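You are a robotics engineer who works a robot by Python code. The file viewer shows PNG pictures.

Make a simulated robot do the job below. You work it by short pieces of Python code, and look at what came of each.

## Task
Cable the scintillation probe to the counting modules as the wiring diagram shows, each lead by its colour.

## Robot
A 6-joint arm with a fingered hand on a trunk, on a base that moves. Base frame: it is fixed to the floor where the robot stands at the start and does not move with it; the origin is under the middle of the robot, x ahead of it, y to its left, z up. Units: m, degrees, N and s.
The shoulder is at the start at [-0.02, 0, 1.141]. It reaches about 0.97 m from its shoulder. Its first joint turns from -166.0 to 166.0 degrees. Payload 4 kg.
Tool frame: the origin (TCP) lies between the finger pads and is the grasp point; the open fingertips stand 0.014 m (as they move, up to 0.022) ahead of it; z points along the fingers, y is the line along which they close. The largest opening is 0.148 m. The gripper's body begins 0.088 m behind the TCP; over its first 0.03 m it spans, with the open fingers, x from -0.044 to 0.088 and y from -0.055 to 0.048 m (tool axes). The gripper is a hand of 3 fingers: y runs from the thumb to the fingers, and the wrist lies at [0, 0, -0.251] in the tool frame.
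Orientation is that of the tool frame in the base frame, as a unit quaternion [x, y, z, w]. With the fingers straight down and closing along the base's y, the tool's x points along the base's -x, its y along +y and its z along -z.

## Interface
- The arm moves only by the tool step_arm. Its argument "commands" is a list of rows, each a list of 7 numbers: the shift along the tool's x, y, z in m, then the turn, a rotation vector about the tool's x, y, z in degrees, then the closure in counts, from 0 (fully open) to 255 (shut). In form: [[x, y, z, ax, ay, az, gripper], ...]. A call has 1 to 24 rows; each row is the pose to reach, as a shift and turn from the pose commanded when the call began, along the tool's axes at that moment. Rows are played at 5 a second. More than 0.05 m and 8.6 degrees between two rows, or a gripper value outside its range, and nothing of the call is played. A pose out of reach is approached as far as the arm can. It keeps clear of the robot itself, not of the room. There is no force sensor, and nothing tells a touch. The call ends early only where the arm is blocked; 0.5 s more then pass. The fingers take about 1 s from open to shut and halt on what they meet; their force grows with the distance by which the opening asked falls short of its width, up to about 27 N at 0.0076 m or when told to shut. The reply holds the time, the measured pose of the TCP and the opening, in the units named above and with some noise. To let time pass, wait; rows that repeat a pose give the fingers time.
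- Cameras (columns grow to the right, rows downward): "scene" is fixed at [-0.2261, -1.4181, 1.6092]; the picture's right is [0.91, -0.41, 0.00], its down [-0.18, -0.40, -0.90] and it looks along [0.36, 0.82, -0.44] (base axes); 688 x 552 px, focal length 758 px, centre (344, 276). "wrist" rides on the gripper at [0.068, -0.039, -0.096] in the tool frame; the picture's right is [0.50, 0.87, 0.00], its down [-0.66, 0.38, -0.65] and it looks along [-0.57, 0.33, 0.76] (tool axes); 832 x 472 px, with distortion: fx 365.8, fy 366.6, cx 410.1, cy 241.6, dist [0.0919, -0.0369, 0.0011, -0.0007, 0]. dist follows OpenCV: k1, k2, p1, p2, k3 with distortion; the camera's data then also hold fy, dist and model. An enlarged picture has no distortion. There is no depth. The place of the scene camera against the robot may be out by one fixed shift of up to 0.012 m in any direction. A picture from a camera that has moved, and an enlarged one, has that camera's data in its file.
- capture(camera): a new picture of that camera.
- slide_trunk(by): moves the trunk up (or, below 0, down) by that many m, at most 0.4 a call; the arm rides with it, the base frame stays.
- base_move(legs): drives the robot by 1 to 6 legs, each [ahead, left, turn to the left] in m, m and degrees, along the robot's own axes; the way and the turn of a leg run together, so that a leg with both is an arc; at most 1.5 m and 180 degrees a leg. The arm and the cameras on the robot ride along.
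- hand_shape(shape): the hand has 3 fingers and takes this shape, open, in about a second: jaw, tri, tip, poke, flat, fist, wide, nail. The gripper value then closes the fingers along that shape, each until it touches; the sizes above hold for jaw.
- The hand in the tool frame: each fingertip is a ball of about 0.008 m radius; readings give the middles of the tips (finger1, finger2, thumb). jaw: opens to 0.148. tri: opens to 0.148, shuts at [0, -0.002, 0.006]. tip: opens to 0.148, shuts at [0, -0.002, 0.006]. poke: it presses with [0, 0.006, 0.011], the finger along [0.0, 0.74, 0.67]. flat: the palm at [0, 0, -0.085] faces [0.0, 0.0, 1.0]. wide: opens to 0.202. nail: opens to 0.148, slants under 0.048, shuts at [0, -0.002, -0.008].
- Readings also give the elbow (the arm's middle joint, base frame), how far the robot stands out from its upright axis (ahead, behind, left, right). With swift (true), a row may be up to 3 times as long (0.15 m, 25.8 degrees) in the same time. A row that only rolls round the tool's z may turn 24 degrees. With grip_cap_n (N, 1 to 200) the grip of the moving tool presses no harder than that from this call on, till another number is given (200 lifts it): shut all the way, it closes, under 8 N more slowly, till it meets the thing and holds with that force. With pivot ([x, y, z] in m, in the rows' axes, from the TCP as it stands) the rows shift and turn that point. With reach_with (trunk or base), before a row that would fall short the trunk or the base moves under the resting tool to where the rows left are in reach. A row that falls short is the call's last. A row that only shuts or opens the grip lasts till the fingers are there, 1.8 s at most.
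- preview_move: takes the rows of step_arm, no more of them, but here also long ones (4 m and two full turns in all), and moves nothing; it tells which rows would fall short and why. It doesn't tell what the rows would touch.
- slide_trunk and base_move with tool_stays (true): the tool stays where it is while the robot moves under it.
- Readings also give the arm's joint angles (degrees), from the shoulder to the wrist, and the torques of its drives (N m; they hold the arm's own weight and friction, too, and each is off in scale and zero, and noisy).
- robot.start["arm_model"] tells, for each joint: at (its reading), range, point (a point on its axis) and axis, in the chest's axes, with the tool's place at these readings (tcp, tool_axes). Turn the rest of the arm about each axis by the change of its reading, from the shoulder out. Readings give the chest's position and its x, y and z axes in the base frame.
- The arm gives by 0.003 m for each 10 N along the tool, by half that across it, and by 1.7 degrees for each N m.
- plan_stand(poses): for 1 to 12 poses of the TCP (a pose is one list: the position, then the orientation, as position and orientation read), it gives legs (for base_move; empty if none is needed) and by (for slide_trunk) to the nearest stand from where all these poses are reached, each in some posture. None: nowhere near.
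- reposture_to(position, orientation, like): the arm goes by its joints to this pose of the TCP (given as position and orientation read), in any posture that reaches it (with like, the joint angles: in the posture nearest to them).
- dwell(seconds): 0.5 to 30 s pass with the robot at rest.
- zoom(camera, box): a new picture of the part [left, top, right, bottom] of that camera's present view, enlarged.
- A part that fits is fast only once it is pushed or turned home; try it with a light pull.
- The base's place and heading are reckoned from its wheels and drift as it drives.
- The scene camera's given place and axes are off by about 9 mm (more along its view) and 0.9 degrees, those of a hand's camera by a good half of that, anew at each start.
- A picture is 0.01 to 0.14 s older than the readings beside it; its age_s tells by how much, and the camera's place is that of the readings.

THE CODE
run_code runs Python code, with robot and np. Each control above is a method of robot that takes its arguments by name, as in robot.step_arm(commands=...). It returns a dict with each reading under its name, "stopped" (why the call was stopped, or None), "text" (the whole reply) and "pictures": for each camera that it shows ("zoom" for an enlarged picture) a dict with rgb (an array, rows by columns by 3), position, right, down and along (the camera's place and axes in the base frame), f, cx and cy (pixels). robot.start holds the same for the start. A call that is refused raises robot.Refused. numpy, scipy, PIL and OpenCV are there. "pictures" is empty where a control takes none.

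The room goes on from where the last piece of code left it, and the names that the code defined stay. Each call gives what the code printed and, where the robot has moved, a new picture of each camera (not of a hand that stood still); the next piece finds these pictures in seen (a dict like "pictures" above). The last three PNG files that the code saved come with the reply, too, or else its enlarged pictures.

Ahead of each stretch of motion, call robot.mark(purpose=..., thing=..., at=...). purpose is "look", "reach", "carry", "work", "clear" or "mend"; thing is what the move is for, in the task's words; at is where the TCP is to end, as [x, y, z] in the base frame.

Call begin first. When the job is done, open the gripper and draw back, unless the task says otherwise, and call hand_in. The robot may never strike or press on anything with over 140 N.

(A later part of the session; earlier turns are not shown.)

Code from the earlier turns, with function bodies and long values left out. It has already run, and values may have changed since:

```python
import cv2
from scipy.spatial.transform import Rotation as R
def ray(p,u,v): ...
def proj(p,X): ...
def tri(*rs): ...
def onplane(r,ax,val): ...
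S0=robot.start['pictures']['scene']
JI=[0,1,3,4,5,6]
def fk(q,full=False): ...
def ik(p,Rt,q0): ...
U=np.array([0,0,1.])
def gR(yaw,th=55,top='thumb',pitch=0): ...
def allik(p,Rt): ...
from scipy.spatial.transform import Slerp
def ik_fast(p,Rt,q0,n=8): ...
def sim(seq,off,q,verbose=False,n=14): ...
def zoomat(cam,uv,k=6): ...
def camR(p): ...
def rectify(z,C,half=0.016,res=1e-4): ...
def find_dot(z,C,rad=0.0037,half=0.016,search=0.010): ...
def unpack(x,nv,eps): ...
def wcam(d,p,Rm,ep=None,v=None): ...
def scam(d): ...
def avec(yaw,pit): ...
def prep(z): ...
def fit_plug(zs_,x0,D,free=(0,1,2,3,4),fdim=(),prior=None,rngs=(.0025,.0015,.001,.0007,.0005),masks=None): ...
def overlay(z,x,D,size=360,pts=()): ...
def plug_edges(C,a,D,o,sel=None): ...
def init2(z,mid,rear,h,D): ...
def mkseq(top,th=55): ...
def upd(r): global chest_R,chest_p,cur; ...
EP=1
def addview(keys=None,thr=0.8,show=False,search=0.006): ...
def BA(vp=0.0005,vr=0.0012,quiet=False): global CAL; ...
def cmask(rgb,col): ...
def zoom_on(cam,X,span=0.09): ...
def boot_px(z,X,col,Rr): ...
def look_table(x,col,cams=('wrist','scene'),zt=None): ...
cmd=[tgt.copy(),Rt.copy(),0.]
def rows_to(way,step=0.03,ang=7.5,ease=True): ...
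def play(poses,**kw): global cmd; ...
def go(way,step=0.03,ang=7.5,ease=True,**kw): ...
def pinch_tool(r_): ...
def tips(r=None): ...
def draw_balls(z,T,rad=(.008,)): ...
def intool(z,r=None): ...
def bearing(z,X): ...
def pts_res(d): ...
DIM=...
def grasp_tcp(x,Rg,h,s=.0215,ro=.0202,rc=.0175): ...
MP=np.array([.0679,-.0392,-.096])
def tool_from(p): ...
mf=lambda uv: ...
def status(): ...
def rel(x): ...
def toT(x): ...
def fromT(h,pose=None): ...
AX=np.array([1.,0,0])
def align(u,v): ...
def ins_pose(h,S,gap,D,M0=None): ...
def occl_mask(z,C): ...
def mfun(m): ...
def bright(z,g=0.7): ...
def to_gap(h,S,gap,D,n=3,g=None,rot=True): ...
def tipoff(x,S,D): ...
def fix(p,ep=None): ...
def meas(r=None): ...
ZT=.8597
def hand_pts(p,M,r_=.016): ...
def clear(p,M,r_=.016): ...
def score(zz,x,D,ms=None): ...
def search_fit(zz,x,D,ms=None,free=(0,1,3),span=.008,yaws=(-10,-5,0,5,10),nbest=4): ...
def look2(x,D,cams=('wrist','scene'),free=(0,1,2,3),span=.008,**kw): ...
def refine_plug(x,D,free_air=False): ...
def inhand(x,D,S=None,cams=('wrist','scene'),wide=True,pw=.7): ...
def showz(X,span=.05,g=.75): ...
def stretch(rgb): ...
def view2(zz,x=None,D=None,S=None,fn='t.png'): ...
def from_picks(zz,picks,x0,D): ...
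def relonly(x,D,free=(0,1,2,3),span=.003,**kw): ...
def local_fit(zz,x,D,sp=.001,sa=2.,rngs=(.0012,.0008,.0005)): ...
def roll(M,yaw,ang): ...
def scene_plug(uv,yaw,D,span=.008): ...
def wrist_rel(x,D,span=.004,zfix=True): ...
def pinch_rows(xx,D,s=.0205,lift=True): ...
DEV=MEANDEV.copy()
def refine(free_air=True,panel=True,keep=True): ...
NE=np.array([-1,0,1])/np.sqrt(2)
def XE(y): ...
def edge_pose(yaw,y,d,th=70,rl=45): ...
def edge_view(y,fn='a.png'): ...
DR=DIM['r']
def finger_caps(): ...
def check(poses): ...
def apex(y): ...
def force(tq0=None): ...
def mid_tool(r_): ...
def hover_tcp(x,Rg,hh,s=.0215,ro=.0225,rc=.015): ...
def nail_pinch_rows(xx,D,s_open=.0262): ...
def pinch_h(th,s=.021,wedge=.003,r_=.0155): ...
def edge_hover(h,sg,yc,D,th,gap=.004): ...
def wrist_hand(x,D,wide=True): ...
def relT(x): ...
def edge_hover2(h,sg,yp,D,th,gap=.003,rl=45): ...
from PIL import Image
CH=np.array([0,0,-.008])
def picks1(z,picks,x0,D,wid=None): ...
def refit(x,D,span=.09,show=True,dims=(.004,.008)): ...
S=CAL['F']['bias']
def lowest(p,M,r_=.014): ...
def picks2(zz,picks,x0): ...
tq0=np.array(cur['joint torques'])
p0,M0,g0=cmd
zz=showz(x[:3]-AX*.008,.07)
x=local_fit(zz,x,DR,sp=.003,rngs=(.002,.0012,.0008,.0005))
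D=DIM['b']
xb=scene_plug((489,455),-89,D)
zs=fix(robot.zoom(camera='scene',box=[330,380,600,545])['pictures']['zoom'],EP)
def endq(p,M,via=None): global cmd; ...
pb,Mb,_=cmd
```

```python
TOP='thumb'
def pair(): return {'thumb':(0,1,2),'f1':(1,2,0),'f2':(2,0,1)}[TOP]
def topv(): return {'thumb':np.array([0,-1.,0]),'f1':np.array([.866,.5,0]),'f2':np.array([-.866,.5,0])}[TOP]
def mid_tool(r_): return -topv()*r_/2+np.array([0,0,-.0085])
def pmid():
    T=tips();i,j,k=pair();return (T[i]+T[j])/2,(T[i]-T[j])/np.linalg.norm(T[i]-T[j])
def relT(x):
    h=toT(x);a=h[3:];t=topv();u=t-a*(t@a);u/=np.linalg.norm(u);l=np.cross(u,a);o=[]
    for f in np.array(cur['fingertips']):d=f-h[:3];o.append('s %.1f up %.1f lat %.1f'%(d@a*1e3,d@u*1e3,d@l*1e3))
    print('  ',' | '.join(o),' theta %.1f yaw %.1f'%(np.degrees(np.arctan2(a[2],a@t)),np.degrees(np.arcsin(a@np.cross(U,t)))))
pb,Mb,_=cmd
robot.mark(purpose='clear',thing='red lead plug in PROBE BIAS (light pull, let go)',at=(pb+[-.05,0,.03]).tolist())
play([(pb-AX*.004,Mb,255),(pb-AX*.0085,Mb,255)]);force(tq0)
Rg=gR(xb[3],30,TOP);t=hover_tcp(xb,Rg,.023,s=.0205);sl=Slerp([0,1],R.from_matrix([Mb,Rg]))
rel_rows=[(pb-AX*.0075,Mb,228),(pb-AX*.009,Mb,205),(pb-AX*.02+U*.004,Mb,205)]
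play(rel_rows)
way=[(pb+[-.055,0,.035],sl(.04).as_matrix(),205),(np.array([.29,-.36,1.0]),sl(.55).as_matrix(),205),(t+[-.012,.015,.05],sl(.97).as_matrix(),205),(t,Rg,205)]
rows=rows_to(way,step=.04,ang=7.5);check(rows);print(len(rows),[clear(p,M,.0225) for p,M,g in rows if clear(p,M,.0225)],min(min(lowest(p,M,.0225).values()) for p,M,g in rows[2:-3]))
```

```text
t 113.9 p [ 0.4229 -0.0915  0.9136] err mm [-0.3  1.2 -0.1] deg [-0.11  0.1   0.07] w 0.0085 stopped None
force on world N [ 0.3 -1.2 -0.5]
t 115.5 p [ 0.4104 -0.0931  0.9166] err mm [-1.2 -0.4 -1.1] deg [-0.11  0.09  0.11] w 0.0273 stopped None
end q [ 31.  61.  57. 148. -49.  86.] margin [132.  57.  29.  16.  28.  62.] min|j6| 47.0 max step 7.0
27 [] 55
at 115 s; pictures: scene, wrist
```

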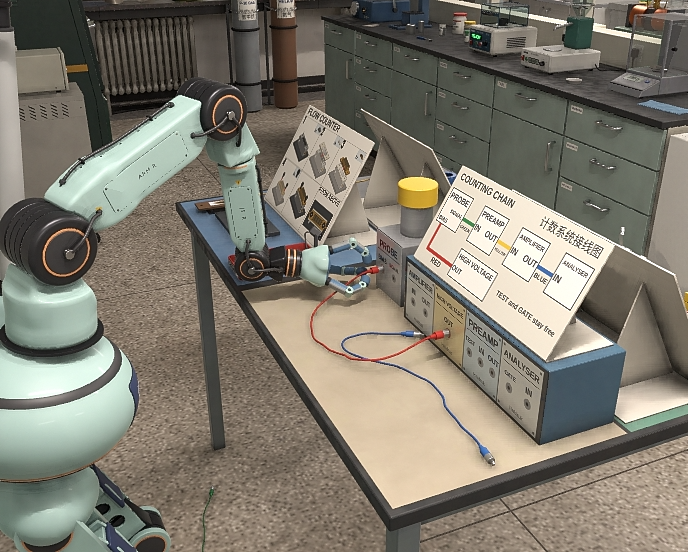

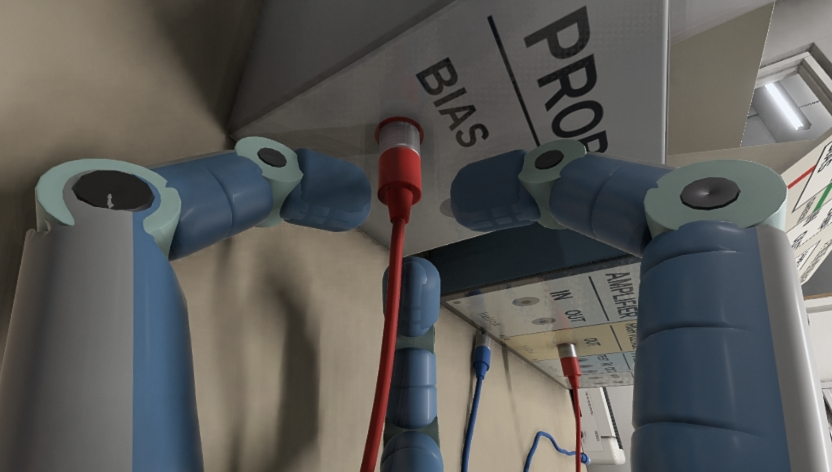

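```python
robot.mark(purpose='reach',thing='blue lead plug (near end)',at=t.tolist())
play(rows)
refine();status()
xb2=look2(xb,D,span=.006)
zs=zoom_on('scene',CAL['F']['bias'],.08);Image.fromarray(zs['rgb']).save('b.png')
```

```text
t 120.7 p [ 0.3225 -0.6358  0.9459] err mm [ 0.3 -0.1 -0.2] deg [-0.05 -0.07  0.03] w 0.0273 stopped None
t 121.8 p [ 0.3401 -0.6712  0.882 ] err mm [-0.7  0.1  0.9] deg [-0.14  0.2   0.15] w 0.0273 stopped None
view ['s_an_br']
dev mm [-1.2  0.7  0.1] deg [-0.14  0.2   0.15] w 0.0273 tq [2.2, -19.14, -0.12, -7.62, -0.51, 0.13, -0.05]
 r [21.9 21.4 22.2] z [-8.2 -8.2 -8.7] world [[0.3227, -0.6546, 0.8826], [0.3595, -0.6591, 0.8827], [0.338, -0.6853, 0.8998]]
fit [  0.3384  -0.6802   0.866  -96.7113   0.    ] score 0.263
  s -23.6 dist 25.0 up 16.6
  s -23.4 dist 24.9 up 16.7
  s 5.1 dist 33.9 up 33.9
at 122 s; pictures: scene, wrist, t.png, b.png
```

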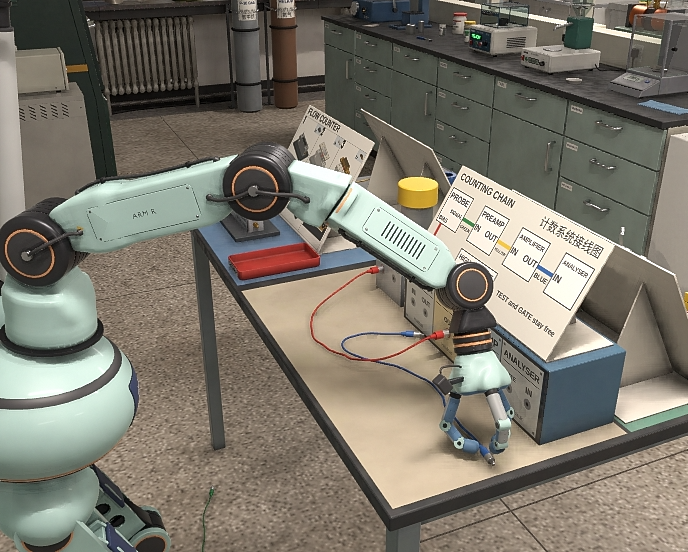

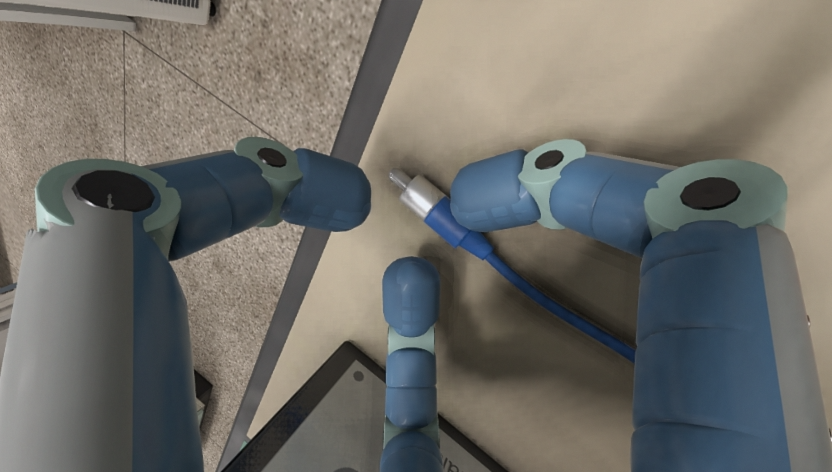

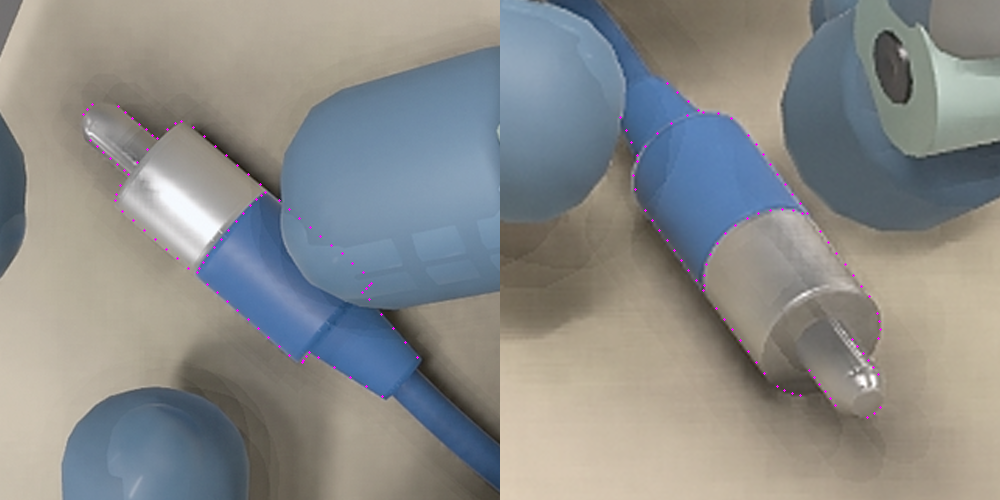

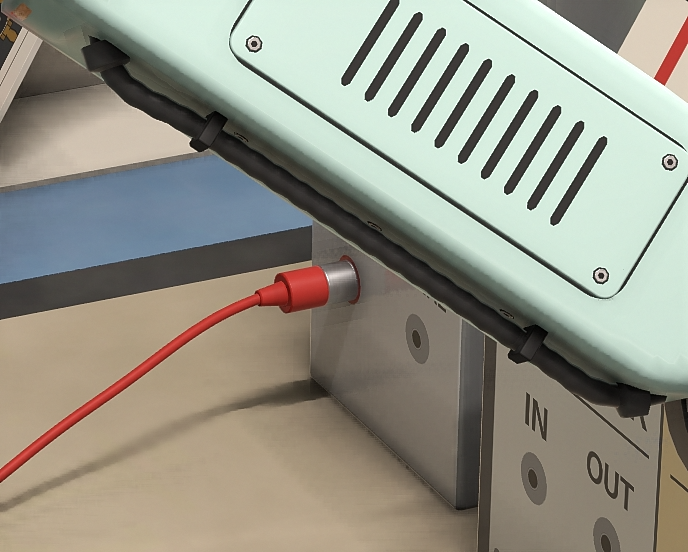

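```python
def rg(g): return .0219-.00031*(g-205)
def pinch_rows(xx,D,s=.0205,gp=219,gc=240,hz=.0066,zt=None):
    zt=ZT if zt is None else zt
    p,M=meas();dev=p-cmd[0];a=avec(xx[3],0);tv=cmd[1]@topv()
    dy=np.clip((xx[3]-np.degrees(np.arctan2(tv[1],tv[0]))+180)%360-180,-12,12);Mc=R.from_euler('z',dy,degrees=True).as_matrix()@cmd[1];Mm=Mc@cmd[1].T@M
    f=np.array(cur['fingertips']);i,j,k=pair();m0=(f[i]+f[j])/2;r0=np.hypot(f[[i,j],0],f[[i,j],1]).mean()
    def mt(r_): return m0+topv()*(r0-r_)/2
    rc=(D['R']+.0073)/.866;B=xx[:3]-a*s
    def P(r_,hh):
        q=B-Mm@mt(rc);q[2]=zt+hh-(Mm@mt(r_))[2];return q-dev
    print('shift',np.round((P(rc,hz)-cmd[0])*1e3,1),'yaw',round(dy,1))
    return [(P(rg(212),.016),Mc,212),(P(rg(gp),.0105),Mc,gp),(P(rg(gp),hz+.0008),Mc,gp),(P(rc,hz),Mc,(gp+gc)/2),(P(rc,hz),Mc,gc)]
rows=pinch_rows(xb2,D)
robot.mark(purpose='reach',thing='blue lead plug (near end)',at=rows[-1][0].tolist())
tq0=np.array(cur['joint torques'])
play(rows,grip_cap_n=6)
refine(free_air=False);status();force(tq0)
xb3=look2(xb2,D,span=.004,free=(0,1,2,3,4));relT(xb3)
```

```text
shift [ -0.   -0.3 -17.9] yaw -0.1
t 123.3 p [ 0.3403 -0.6711  0.8647] err mm [-0.6  0.6  1.5] deg [-0.1   0.1   0.17] w 0.017 stopped None
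view ['s_an_br']
dev mm [-0.6  0.6  1.5] deg [-0.1   0.1   0.17] w 0.017 tq [2.92, -17.84, -0.02, -6.47, -0.29, -0.07, -0.17]
 r [14.2 15.  14.3] z [ -8.9 -10.1  -8.7] world [[0.3294, -0.6591, 0.8688], [0.3544, -0.6609, 0.8695], [0.3392, -0.679, 0.8794]]
force on world N [-1.  -0.1 -1.8]
fit [  0.339   -0.6789   0.8675 -96.981    0.6477] score 0.163
  s -18.6 dist 12.0 up 1.5
  s -19.8 dist 13.4 up 2.3
  s 0.2 dist 11.9 up 11.9
   s -18.6 up 1.4 lat -12.0 | s -19.8 up 2.5 lat 13.1 | s 0.2 up 11.9 lat 0.0  theta 29.5 yaw 0.4
at 123 s; pictures: scene, wrist, t.png
```

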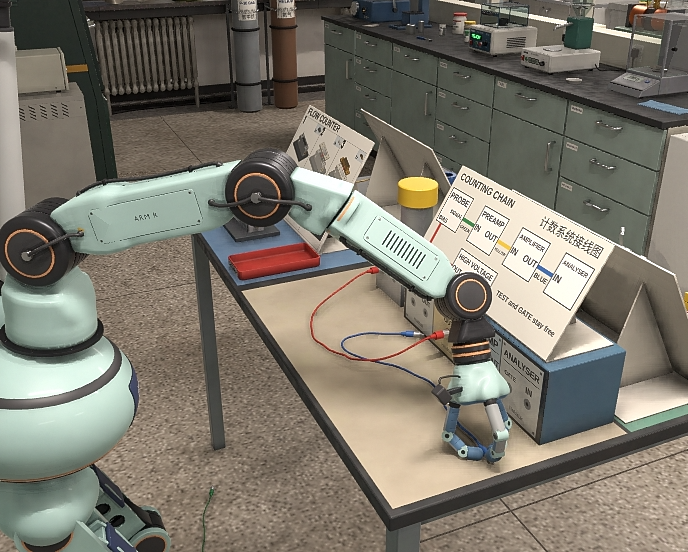

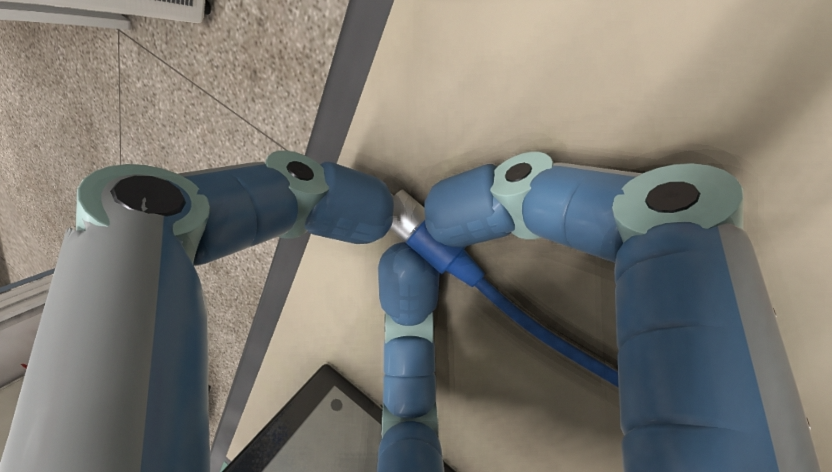

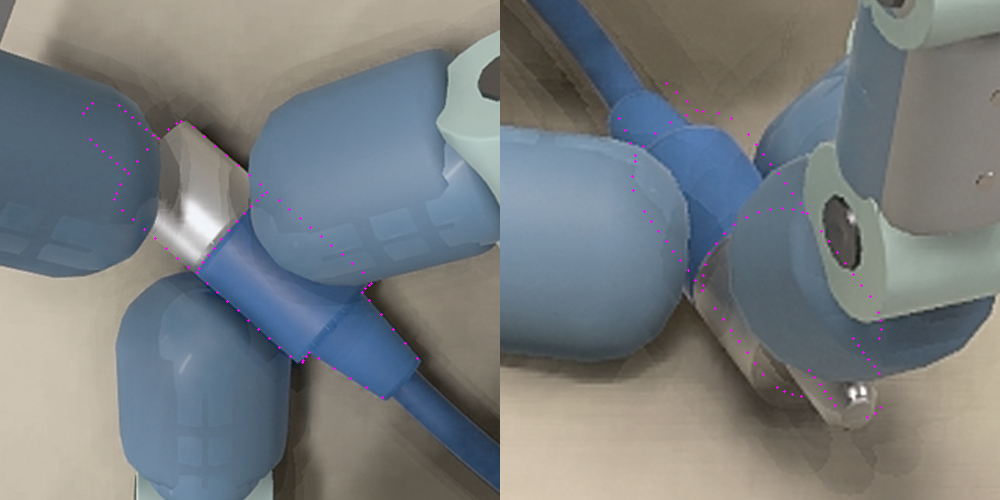

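```python
def wrist_hand(x,D,ds_=(-.004,-.002,0,.002,.004),du_=(-.003,-.0015,0,.0015,.003),dp_=(-10,-5,0,5,10),dy_=(-6,0,6),pw=.7,show=True):
    z=showz(x[:3]-avec(*x[3:])*(.014-D['Lp']/2),.055+D['Lp'])[0];ms=[mfun(occl_mask(z,x[:3]-avec(*x[3:])*.02))]
    h0=toT(x);a=h0[3:];e1=np.cross(a,topv());e1/=np.linalg.norm(e1);e2=np.cross(e1,a);B=h0[:3]-a*.018;c=[]
    mid,lat=pmid()
    for ds in ds_:
        for du in du_:
            for dp in dp_:
                for dy in dy_:
                    a2=a+e2*np.tan(np.radians(dp))+e1*np.tan(np.radians(dy));a2/=np.linalg.norm(a2)
                    x0=fromT(np.r_[B+e2*du+a2*(.018+ds),a2]);c.append((score([z],x0,D,ms),x0))
    c.sort(key=lambda t:-t[0]);out=[]
    def prior(xx):
        a=avec(*xx[3:]);d=mid-xx[:3];return np.r_[pw*((d-a*(d@a))@lat)/.0007,(xx[:3]-x[:3])/.008,(xx[3:]-x[3:])/15]
    for s,x0 in c[:5]:
        xx,_,e=fit_plug([z],x0,D,masks=ms,prior=prior,rngs=(.002,.0012,.0008,.0005));out.append((score([z],xx,D,ms),xx))
    out.sort(key=lambda t:-t[0]);x2=out[0][1];print('in hand',x2,'score',round(float(out[0][0]),3));relT(x2)
    view2([z],x2,D,fn='a.png');return x2
def edge_hover3(h,sg,yp,D,th,gap=.003,rl=45):
    f=np.array(cur['fingertips']);i,j,k=pair();mid=(f[i]+f[j])/2;a=h[3:];B=h[:3]+a*((mid-h[:3])@a)
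    M=roll(gR(90*sg-.2,th,TOP),90*sg,-rl*sg);aw=M@a;lat=np.cross(NE,avec(90*sg-.2,0))
    M=align(aw,(aw-lat*(aw@lat))/np.linalg.norm(aw-lat*(aw@lat)))@M;up=max(0,(M@a)@NE)
    return apex(yp)+NE*(D['R']+.010*up+gap)-M@B-DEV,M
xb4=wrist_hand(xb3,D);h=toT(xb4)
YP=-.62
pe,Me=edge_hover3(h,-1,YP,D,48,gap=.004)
p0,M0,g0=cmd;sl=Slerp([0,1],R.from_matrix([M0,Me]))
way=[(p0+U*.014+[-.004,0,0],M0,g0),(np.array([.25,-.65,.888]),sl(.35).as_matrix(),g0),(np.array([.16,pe[1]-.003,.888]),sl(.8).as_matrix(),g0),(pe+NE*.008,Me,g0),(pe,Me,g0)]
rows=rows_to(way,step=.018,ang=5);check(rows);print(len(rows),pe)
for p,M,g in rows[::2]+rows[-1:]:
    l=lowest(p,M,.015);k=min(l,key=l.get);xx=fromT(h,(p+DEV,M));print(np.round(p,3),k,l[k],'plug',np.round(xx,3),clear(p,M))
M65=roll(gR(-90.2,68,TOP),-90,45);check(rows+rows_to([(pe,Me,g0),(apex(YP)+NE*.005-M65@CH-DEV,M65,g0)])[-4:])
```

```text
in hand [  0.3392  -0.6789   0.8671 -96.6505   0.034 ] score 0.218
   s -18.6 up 1.6 lat -12.0 | s -19.7 up 2.5 lat 13.1 | s 0.1 up 12.2 lat -0.0  theta 30.1 yaw 0.1
end q [ 44.  48. 130.  11. -64. 239.] margin [120.  57.  16.  17.  51. -67.] min|j6| 20.0 max step 25.0
15 [ 0.1373 -0.6323  0.8697]
[ 0.337 -0.672  0.877] f1tip -1 plug [  0.334  -0.679   0.879 -96.818  -0.074] {}
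[ 0.316 -0.667  0.883] f1tip 4 plug [  0.314  -0.674   0.886 -96.976   1.558] {}
[ 0.281 -0.658  0.887] f1tip 7 plug [  0.278  -0.664   0.89  -97.315   3.31 ] {}
[ 0.244 -0.649  0.888] f1tip 7 plug [  0.241  -0.656   0.891 -97.897   5.214] {}
[ 0.209 -0.643  0.888] f1tip 5 plug [  0.206  -0.649   0.891 -98.907   7.458] {}
[ 0.176 -0.637  0.888] f1k1 2 plug [   0.172   -0.644    0.891 -100.165    9.457] {}
[ 0.146 -0.634  0.885] f1tip 2 plug [   0.141   -0.64     0.889 -101.686   11.266] {}
[ 0.137 -0.632  0.87 ] f1tip 3 plug [   0.132   -0.638    0.873 -102.979   12.473] {}
[ 0.137 -0.632  0.87 ] f1tip 3 plug [   0.132   -0.638    0.873 -102.979   12.473] {}
end q [ 31.  58. 122.  41. -76. 234.] margin [120.  57.  16.  17.  39. -67.] min|j6| 20.0 max step 25.0
at 123 s; pictures: a.png
```

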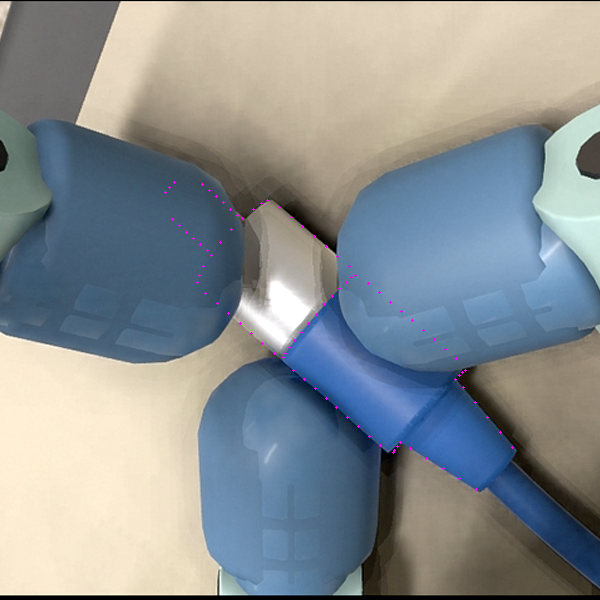

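```python
wb=fix(robot.capture(camera='wrist')['pictures']['wrist'],EP)
z1=fix(robot.zoom(camera='wrist',box=[260,0,500,136])['pictures']['zoom'],EP)
z2=fix(robot.zoom(camera='scene',box=[375,455,490,547])['pictures']['zoom'],EP)
z3=fix(robot.zoom(camera='scene',box=[500,420,615,512])['pictures']['zoom'],EP)
def marks(z,ys,fn):
    im=np.ascontiguousarray(stretch(z['rgb']))
    for (yy,dz),col in zip(ys,[(255,0,255),(0,255,255),(255,255,0),(0,255,0)]):
        for xx in np.arange(.15,.62,.005):
            X=np.array([xx,yy,ZT+dz])
            if (X-z['position'])@z['along']<.03:continue
            u=proj(z,X)[0]
            if np.abs(u).max()<2000:cv2.circle(im,(int(round(u[0])),int(round(u[1]))),1,col,-1)
    Image.fromarray(im).resize((int(im.shape[1]*1.6),int(im.shape[0]*1.6)),Image.LANCZOS).save(fn)
for z,fn in((z1,'a.png'),(z2,'b.png'),(z3,'t.png')):marks(z,[(-.71,0),(-.72,0),(-.72,-.025)],fn)
```

```text
at 123 s; pictures: a.png, b.png, t.png
```

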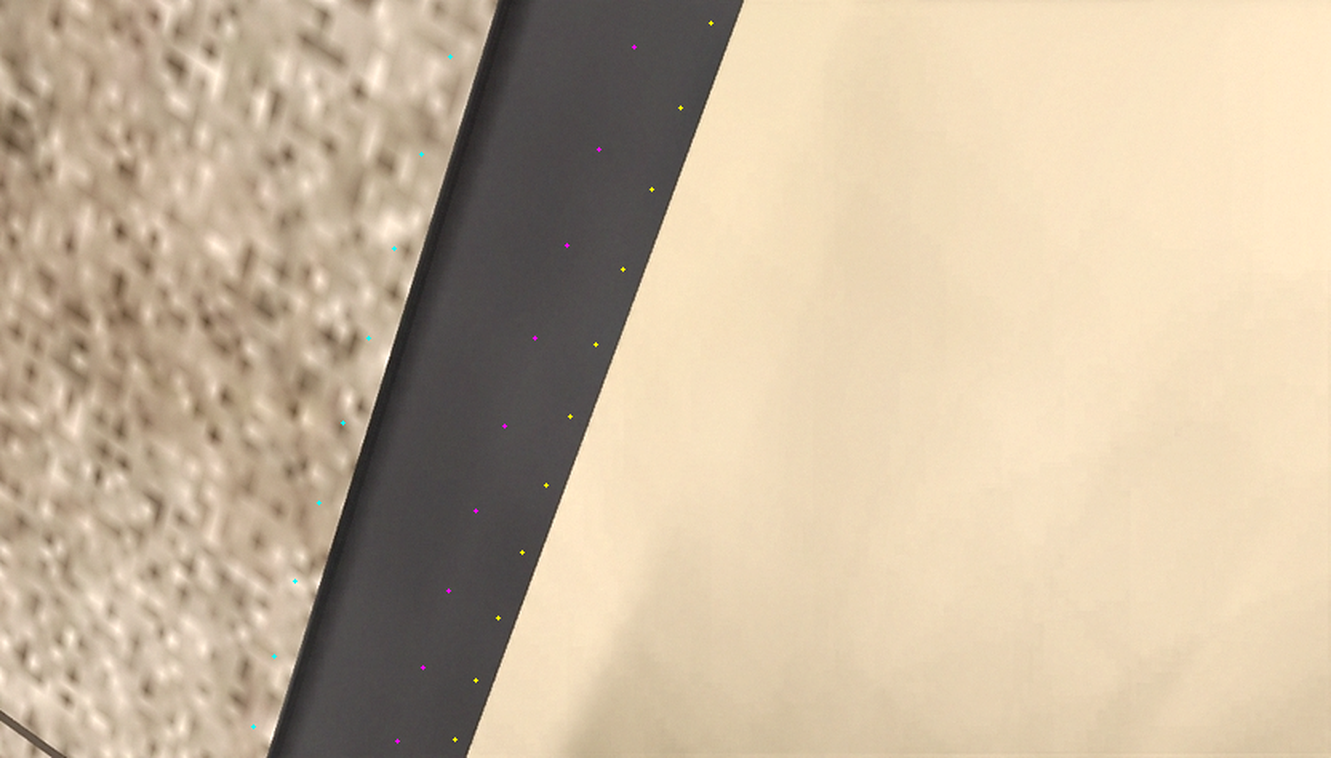

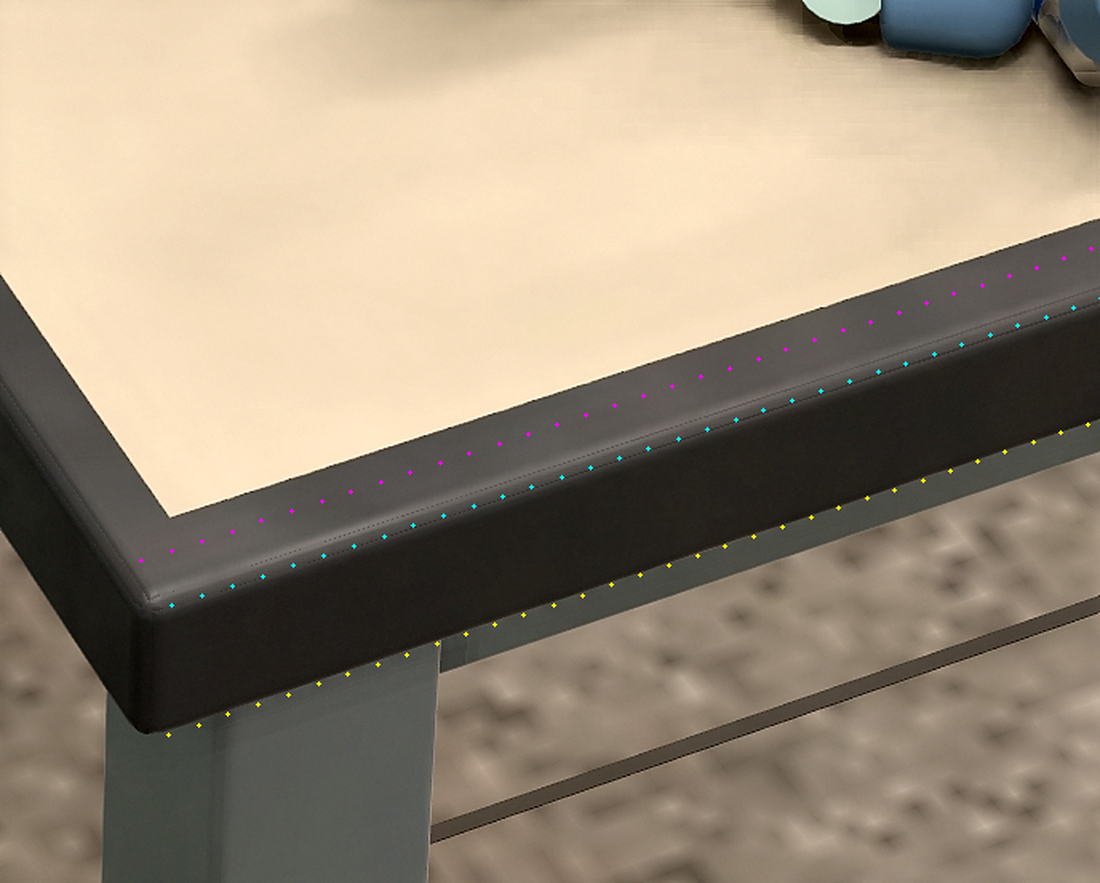

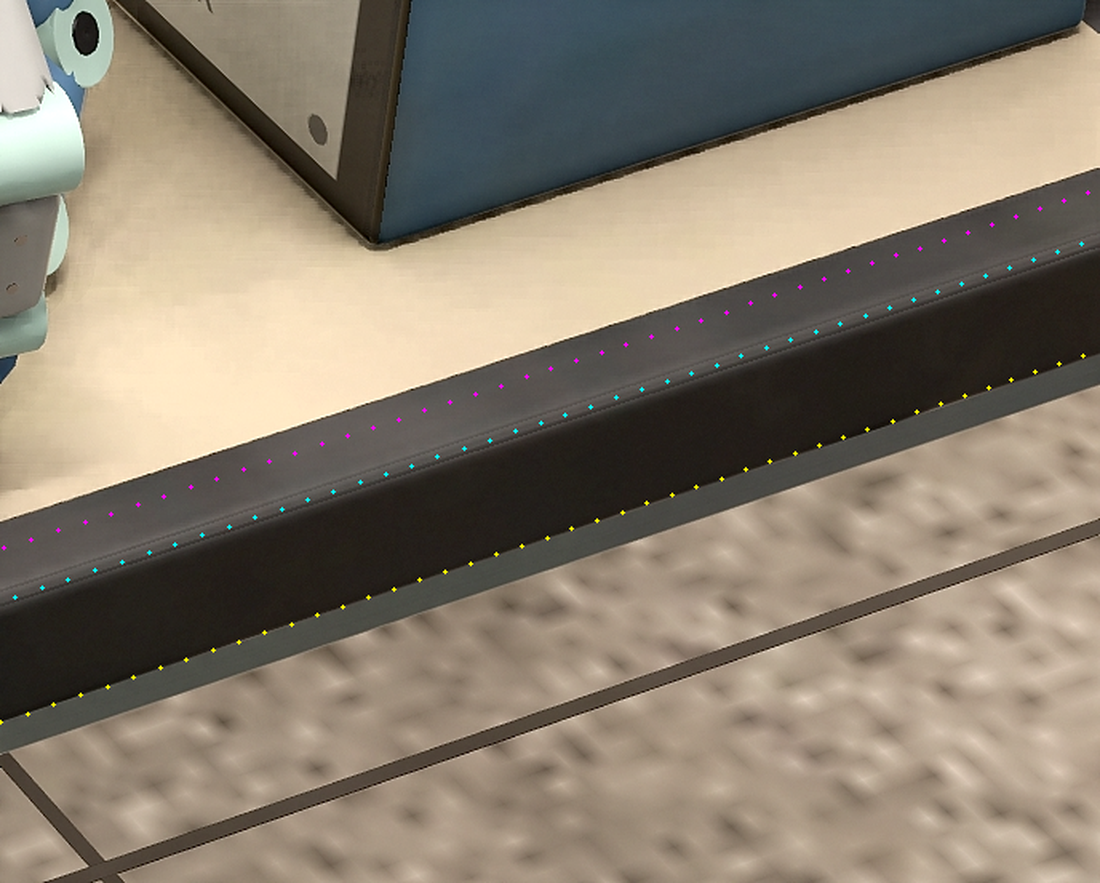

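```python
YE=-.7188
EDGE={'near':dict(yaw=-.2,rl=45,N=np.array([0,-.7071,.7071]),ap=lambda u:np.array([u,YE-.0035*(u-.33),ZT-.0003])),
      'front-':dict(yaw=-90.2,rl=45,N=NE,ap=apex),'front+':dict(yaw=89.8,rl=-45,N=NE,ap=apex)}
def edgeM(E,th): return roll(gR(E['yaw'],th,TOP),E['yaw'],E['rl'])
def edge_hover4(h,E,u,D,th,gap=.003):
    f=np.array(cur['fingertips']);i,j,k=pair();mid=(f[i]+f[j])/2;a=h[3:];B=h[:3]+a*((mid-h[:3])@a)
    M=edgeM(E,th);aw=M@a;lat=np.cross(E['N'],avec(E['yaw'],0))
    M=align(aw,(aw-lat*(aw@lat))/np.linalg.norm(aw-lat*(aw@lat)))@M;up=max(0,(M@a)@E['N'])
    return E['ap'](u)+E['N']*(D['R']+.010*up+gap)-M@B-DEV,M
E=EDGE['near'];S=CAL['F']['an_in']
for u in(.24,.28,.32,.36):
    pe,Me=edge_hover4(h,E,u,D,48,gap=.004);sl=Slerp([0,1],R.from_matrix([M0,Me]))
    M65=edgeM(E,68);pc=E['ap'](u)+E['N']*.005-M65@CH-DEV;Mi=gR(0,75,TOP);pin=S-AX*.022
    print(u)
    way=[(p0+U*.014+[-.004,0,0],M0,g0),((p0+pe)/2+U*.025,sl(.5).as_matrix(),g0),(pe,Me,g0)]
    check(rows_to(way));check(rows_to(way+[(pc,M65,255)]));check(rows_to(way+[(pc,M65,255),(pc+E['N']*.03,M65,255),(pin,Mi,255)]))
```

```text
0.24
end q [ 65.  89.  21. 247. -87. -62.] margin [ 99.  29.  19. -89.  28.  86.] min|j6| 15.0 max step 35.0
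end q [ 66.  78.  59. 270. -78. -91.] margin [  98.   31.   25. -106.   29.   81.] min|j6| 15.0 max step 37.0
end q [  47.   63.   80.  302.  -59. -149.] margin [  97.   34.   29. -138.   31.   23.] min|j6| 14.0 max step 34.0
0.28
end q [ 62.  82.  34. 248. -82. -66.] margin [102.  34.  27. -87.  33.  86.] min|j6| 16.0 max step 32.0
end q [ 63. 119. -28. 261. -79. -44.] margin [101.  -1. -30. -97.  28.  87.] min|j6| 16.0 max step 34.0
end q [ 47. 128. -56. 245. -54. -60.] margin [100. -10. -58. -97.  27.  87.] min|j6| 16.0 max step 31.0
0.32
end q [ -3449.  -1092.   2433.   7358.  -1333. -10466.] margin [ -3285.  -1008.  -2286.  -7194.  -1218. -10294.] min|j6| 17.0 max step 10413.0
end q [ 60. 114. -19. 262. -75. -47.] margin [104. -13. -66. -98.  24.  87.] min|j6| 17.0 max step 99.0
end q [-1213. -1219. -1360. -5523. -2460.  -947.] margin [-1356. -2152. -1409. -5372. -2345. -1479.] min|j6| 17.0 max step 7537.0
0.36
end q [ 57. 102.  -8. 246. -84. -42.] margin [107.  16. -15. -82.  31.  87.] min|j6| 18.0 max step 49.0
end q [   57.  -630.  1469. -2070.   431. -2052.] margin [  107.  -572. -1366. -1922.  -318. -1884.] min|j6| 18.0 max step 2309.0
end q [  767. 10208. -3296.  1325. -7974.  3900.] margin [  -614. -10090.  -3298.  -2354.  -8403.  -3741.] min|j6| 18.0 max step 9178.0
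at 123 s; pictures: none, as the robot has not moved
```

```python
xfar=scene_plug((413,333),-25,D)
TOP='f1'
for th in(30,40,45):
  for dy in(0,-20,-35):
    Rg=gR(xfar[3]+dy,th,'f1');t=hover_tcp(xfar,Rg,.009,s=.0205);print(th,dy,clear(t+DEV,Rg,.018))
qf=np.array([40,50,0,100,100,-40,20.])
for pos in((.26,-.66),(.22,-.66),(.2,-.62),(.2,-.56)):
  for yw in(-97,-90):
    xx=np.r_[pos,ZT+D['R'],yw,0];Rg=gR(yw,30,'f1');t=hover_tcp(xx,Rg,.009,s=.0205);q,e=ik_fast(t,Rg,qf,30);print(pos,yw,np.round(q[JI]))
TOP='thumb'
zs=fix(robot.zoom(camera='scene',box=[290,280,520,464])['pictures']['zoom'],EP);Image.fromarray(zs['rgb']).resize((1100,883),Image.LANCZOS).save('t.png')
```

```text
fit [  0.4241  -0.3014   0.8658 -30.25     0.    ] score 0.324
30 0 {'f1tip': -9, 'f1k1': -9, 'f1k2': -10, 'f2tip': 17, 'thtip': 2, 'thk1': 2, 'thk2': 12, 'cam': -4, 'palm': 17}
30 -20 {'f1tip': -4, 'f1k1': -9, 'f1k2': -10, 'f2tip': 23, 'thtip': -1, 'thk1': -7, 'thk2': -6, 'cam': -4, 'palm': 7}
30 -35 {'f1tip': 2, 'f1k1': -5, 'f1k2': -7, 'thtip': -2, 'thk1': -9, 'thk2': -10, 'cam': -4, 'palm': -3}
40 0 {'f1tip': -9, 'f1k1': -9, 'f1k2': -10, 'f2tip': 15, 'thtip': 0, 'thk1': 2, 'thk2': 15, 'cam': -4}
40 -20 {'f1tip': -4, 'f1k1': -9, 'f1k2': -7, 'f2tip': 21, 'thtip': -3, 'thk1': -7, 'thk2': -4, 'cam': -4, 'palm': 17}
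40 -35 {'f1tip': 3, 'f1k1': -3, 'f1k2': -2, 'thtip': -3, 'thk1': -9, 'thk2': -10, 'cam': -4, 'palm': 4}
45 0 {'f1tip': -9, 'f1k1': -9, 'f1k2': -7, 'f2tip': 15, 'thtip': -1, 'thk1': 2, 'thk2': 16, 'cam': -3}
45 -20 {'f1tip': -3, 'f1k1': -8, 'f1k2': -4, 'f2tip': 21, 'thtip': -3, 'thk1': -7, 'thk2': -3, 'cam': -4, 'palm': 21}
45 -35 {'f1tip': 3, 'f1k1': -2, 'f1k2': 0, 'thtip': -3, 'thk1': -9, 'thk2': -10, 'cam': -4, 'palm': 6}
(0.26, -0.66) -97 [ 33.  51.  82. 138. -36. -22.]
(0.26, -0.66) -90 [ 34.  49.  85. 135. -30. -25.]
(0.22, -0.66) -97 [ 35.  47.  90. 132. -31. -18.]
(0.22, -0.66) -90 [ 36.  46.  94. 128. -26. -20.]
(0.2, -0.62) -97 [ 33.  43. 100. 126. -29.  -8.]
(0.2, -0.62) -90 [ 34.  42. 103. 119. -24.  -8.]
(0.2, -0.56) -97 [ 27.  40. 106. 122. -30.   2.]
(0.2, -0.56) -90 [ 28.  39. 109. 114. -26.   3.]
at 123 s; pictures: a.png, t.png
```

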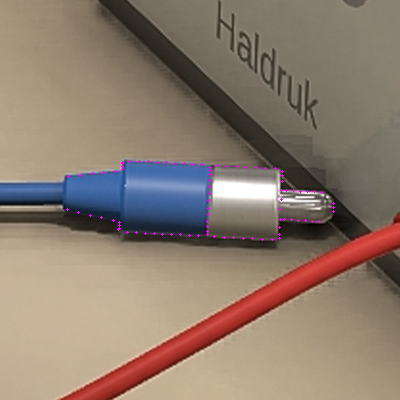

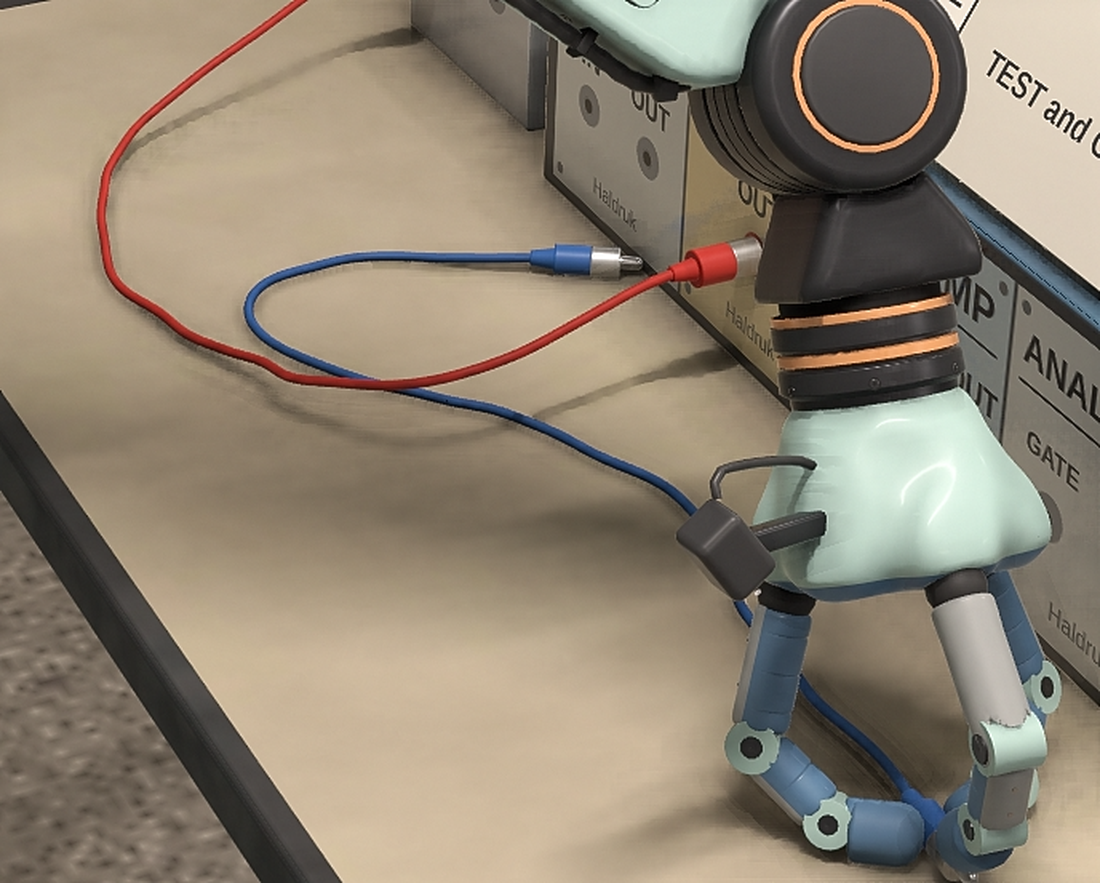

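```python
p0,M0,g0=cmd
Q=R.from_euler('z',4,degrees=True).as_matrix();M1=Q@M0
p1=np.array([.215,-.635,p0[2]+.0015])
robot.mark(purpose='mend',thing='blue lead plug (set down clear of the crate to grip it the other way round)',at=p1.tolist())
go([(p0+[-.008,0,.011],M0,g0),(p1+[.012,-.003,.010],M1,g0),(p1,M1,g0)],step=.025,grip_cap_n=6)
xe=fromT(h);print('expected',xe);xe[2]=ZT+D['R'];xe[4]=0
TOP='f1'
Rg=gR(xe[3],30,TOP);t=hover_tcp(xe,Rg,.026,s=.0205)
pu=t+U*.004
rows=[(p1+U*.0005,M1,205),(p1+U*.010,M1,205),(pu,M1,205)]
sl=Slerp([0,1],R.from_matrix([M1,Rg]))
rows+=[(pu,sl(u).as_matrix(),205) for u in np.arange(1,7)/6]
check(rows)
robot.mark(purpose='reach',thing='blue lead plug (near end)',at=t.tolist())
play(rows)
refine();status()
xb=scene_plug(proj(fix(S0),xe[:3]-avec(xe[3],0)*.018)[0],xe[3],D,span=.012)
xb2=look2(xb,D,span=.004)
```

```text
t 125.3 p [ 0.2135 -0.6334  0.8662] err mm [-1.5  1.6  1.5] deg [-0.06  0.05 -0.2 ] w 0.0159 stopped None
expected [  0.2129  -0.6413   0.8687 -93.0178  -0.0167]
end q [ 35.  42.  97. 130. -29. -18.] margin [129.  73.  50.  34.  86.  67.] min|j6| 27.0 max step 20.0
t 128.2 p [ 0.2145 -0.6309  0.888 ] err mm [-0.2  1.5 -0.1] deg [0.03 0.03 0.1 ] w 0.0299 stopped None
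view []
dev mm [-1.1  1.  -0.1] deg [0.03 0.03 0.1 ] w 0.0299 tq [1.84, -15.61, -0.01, -6.58, -0.26, -0.19, -0.03]
 r [22.3 23.6 21.8] z [-8.2 -8.3 -9.6] world [[0.2129, -0.6466, 0.9062], [0.1939, -0.6161, 0.8893], [0.2332, -0.6182, 0.8908]]
fit [   0.2106   -0.6362    0.8658 -107.2047    0.    ] score 0.135
fit [   0.2073   -0.6367    0.8663 -116.2733    0.    ] score 0.144
  s 6.4 dist 41.0 up 39.9
  s -12.5 dist 31.3 up 23.1
  s -28.1 dist 28.8 up 24.6
at 128 s; pictures: scene, wrist, a.png, t.png
```

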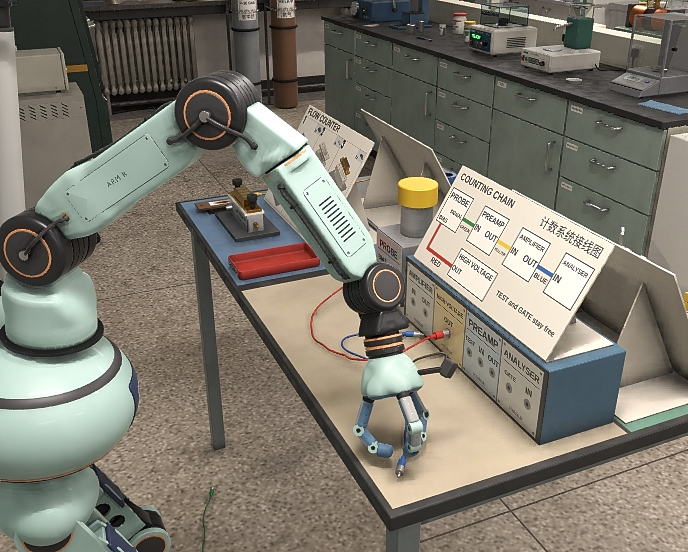

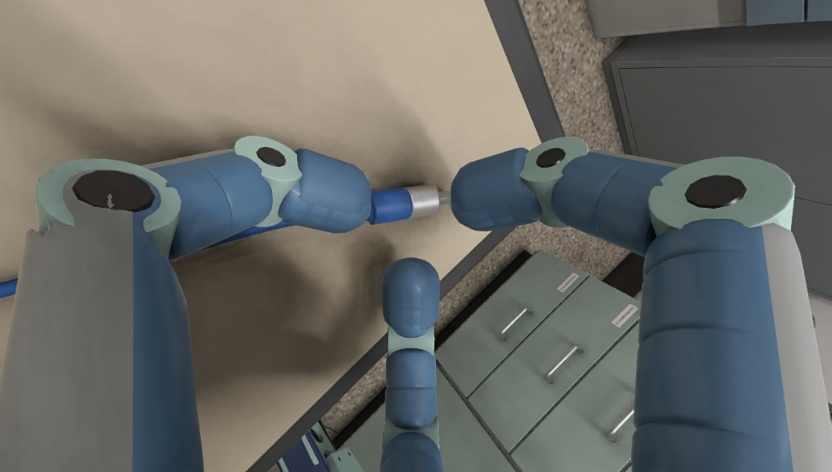

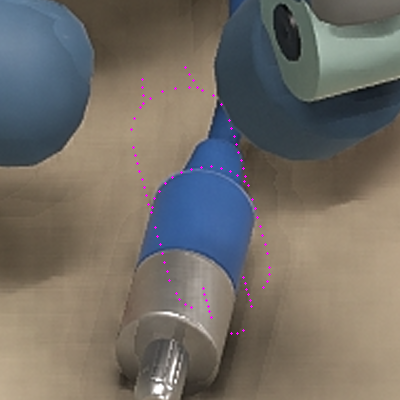

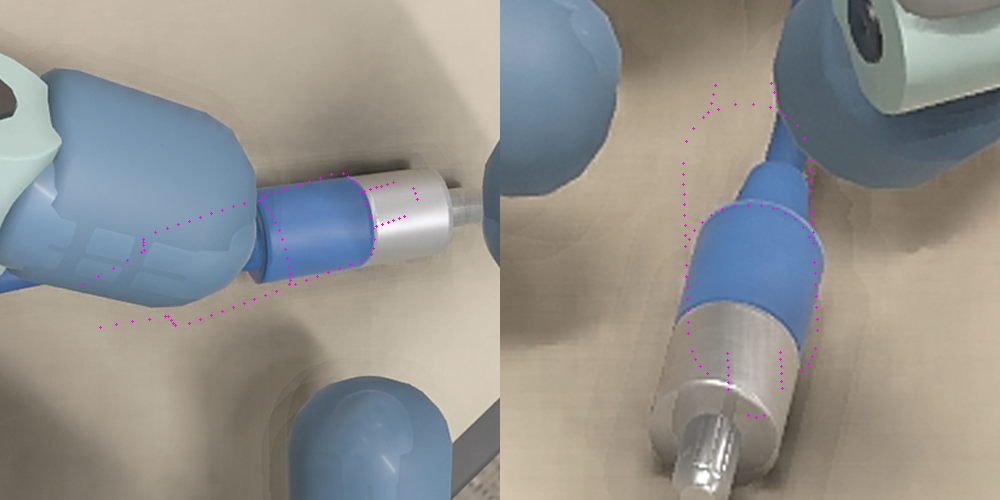

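```python
xb2=look2(np.r_[.200,-.647,ZT+D['R'],-125,0],D,span=.006)
```

```text
fit [   0.1983   -0.6461    0.865  -127.2335    0.    ] score 0.244
  s -8.4 dist 42.9 up 41.2
  s -21.2 dist 32.5 up 24.3
  s -43.3 dist 28.0 up 25.8
at 128 s; pictures: t.png
```

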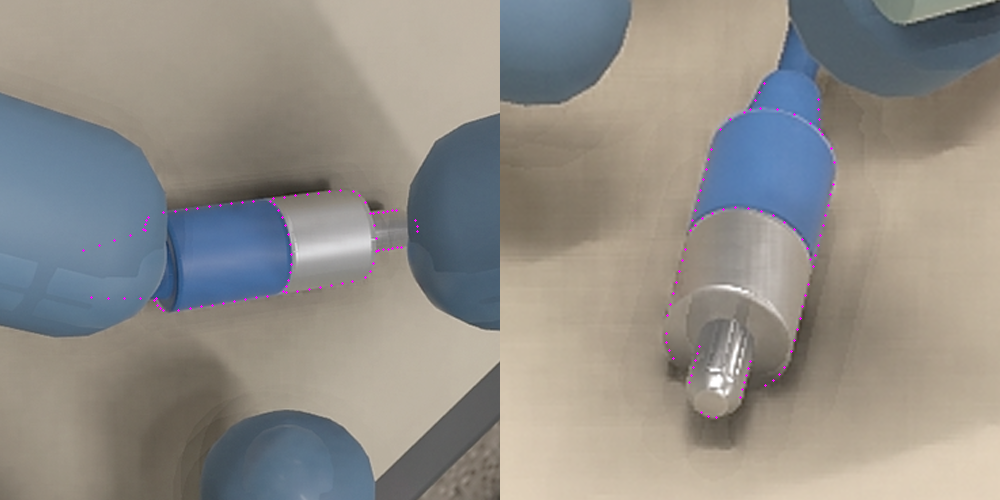

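```python
def pinch_rows(xx,D,s=.0205,gp=219,gc=240,hz=.0066,zt=None,th=None):
    zt=ZT if zt is None else zt
    p,M=meas();dev=p-cmd[0];a=avec(xx[3],0);tv=cmd[1]@topv()
    dy=(xx[3]-np.degrees(np.arctan2(tv[1],tv[0]))+180)%360-180;Mc=R.from_euler('z',dy,degrees=True).as_matrix()@cmd[1];Mm=Mc@cmd[1].T@M
    f=np.array(cur['fingertips']);i,j,k=pair();m0=mid_tool(.0222)
    def mt(r_): return m0+topv()*(.0222-r_)/2
    rc=(D['R']+.0068)/.866;B=xx[:3]-a*s
    def P(r_,hh):
        q=B-Mm@mt(rc);q[2]=zt+hh-(Mm@mt(r_))[2];return q-dev
    print('shift',np.round((P(rc,hz)-cmd[0])*1e3,1),'yaw',round(dy,1))
    pre=rows_to([(P(rg(208),.0215),Mc,208)],step=.012,ang=7.5,ease=False) if abs(dy)>5 or np.linalg.norm(P(rg(208),.0215)-cmd[0])>.006 else []
    return pre+[(P(rg(212),.016),Mc,212),(P(rg(gp),.0105),Mc,gp),(P(rg(gp),hz+.0008),Mc,gp),(P(rc,hz),Mc,(gp+gc)/2),(P(rc,hz),Mc,gc)]
rows=pinch_rows(xb2,D);check(rows);print(len(rows))
robot.mark(purpose='reach',thing='blue lead plug (near end)',at=rows[-1][0].tolist())
play(rows,grip_cap_n=6)
refine(free_air=False);status()
xb4=wrist_hand(xb2,D,dy_=(-4,0,4),dp_=(-4,0,4));zz=showz(xb4[:3]-avec(*xb4[3:])*.012,.06);view2(zz,xb4,D)
```

```text
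shift [ -9.4  -6.8 -25.3] yaw -34.2
end q [ 34.  53.  79. 145. -51.  -2.] margin [130.  65.  53.  18.  63. 157.] min|j6| 33.0 max step 5.0
10
t 130.7 p [ 0.2051 -0.6394  0.8642] err mm [-0.2 -0.1  1.5] deg [-0.15 -0.23  0.14] w 0.0153 stopped None
view []
dev mm [-0.2 -0.1  1.5] deg [-0.15 -0.23  0.14] w 0.0153 tq [1.98, -14.71, 0.06, -4.87, -0.05, -0.18, -0.14]
 r [12.5 13.2 15.4] z [-10.2  -9.2  -8. ] world [[0.2015, -0.6439, 0.8793], [0.2019, -0.6244, 0.869], [0.2222, -0.6386, 0.8672]]
in hand [   0.1988   -0.6478    0.8641 -128.4847   -0.3782] score 0.237
   s -4.8 up 15.2 lat -0.8 | s -20.2 up 4.3 lat -12.3 | s -21.8 up 3.4 lat 12.4  theta 30.4 yaw 1.4
at 131 s; pictures: scene, wrist, a.png, t.png
```

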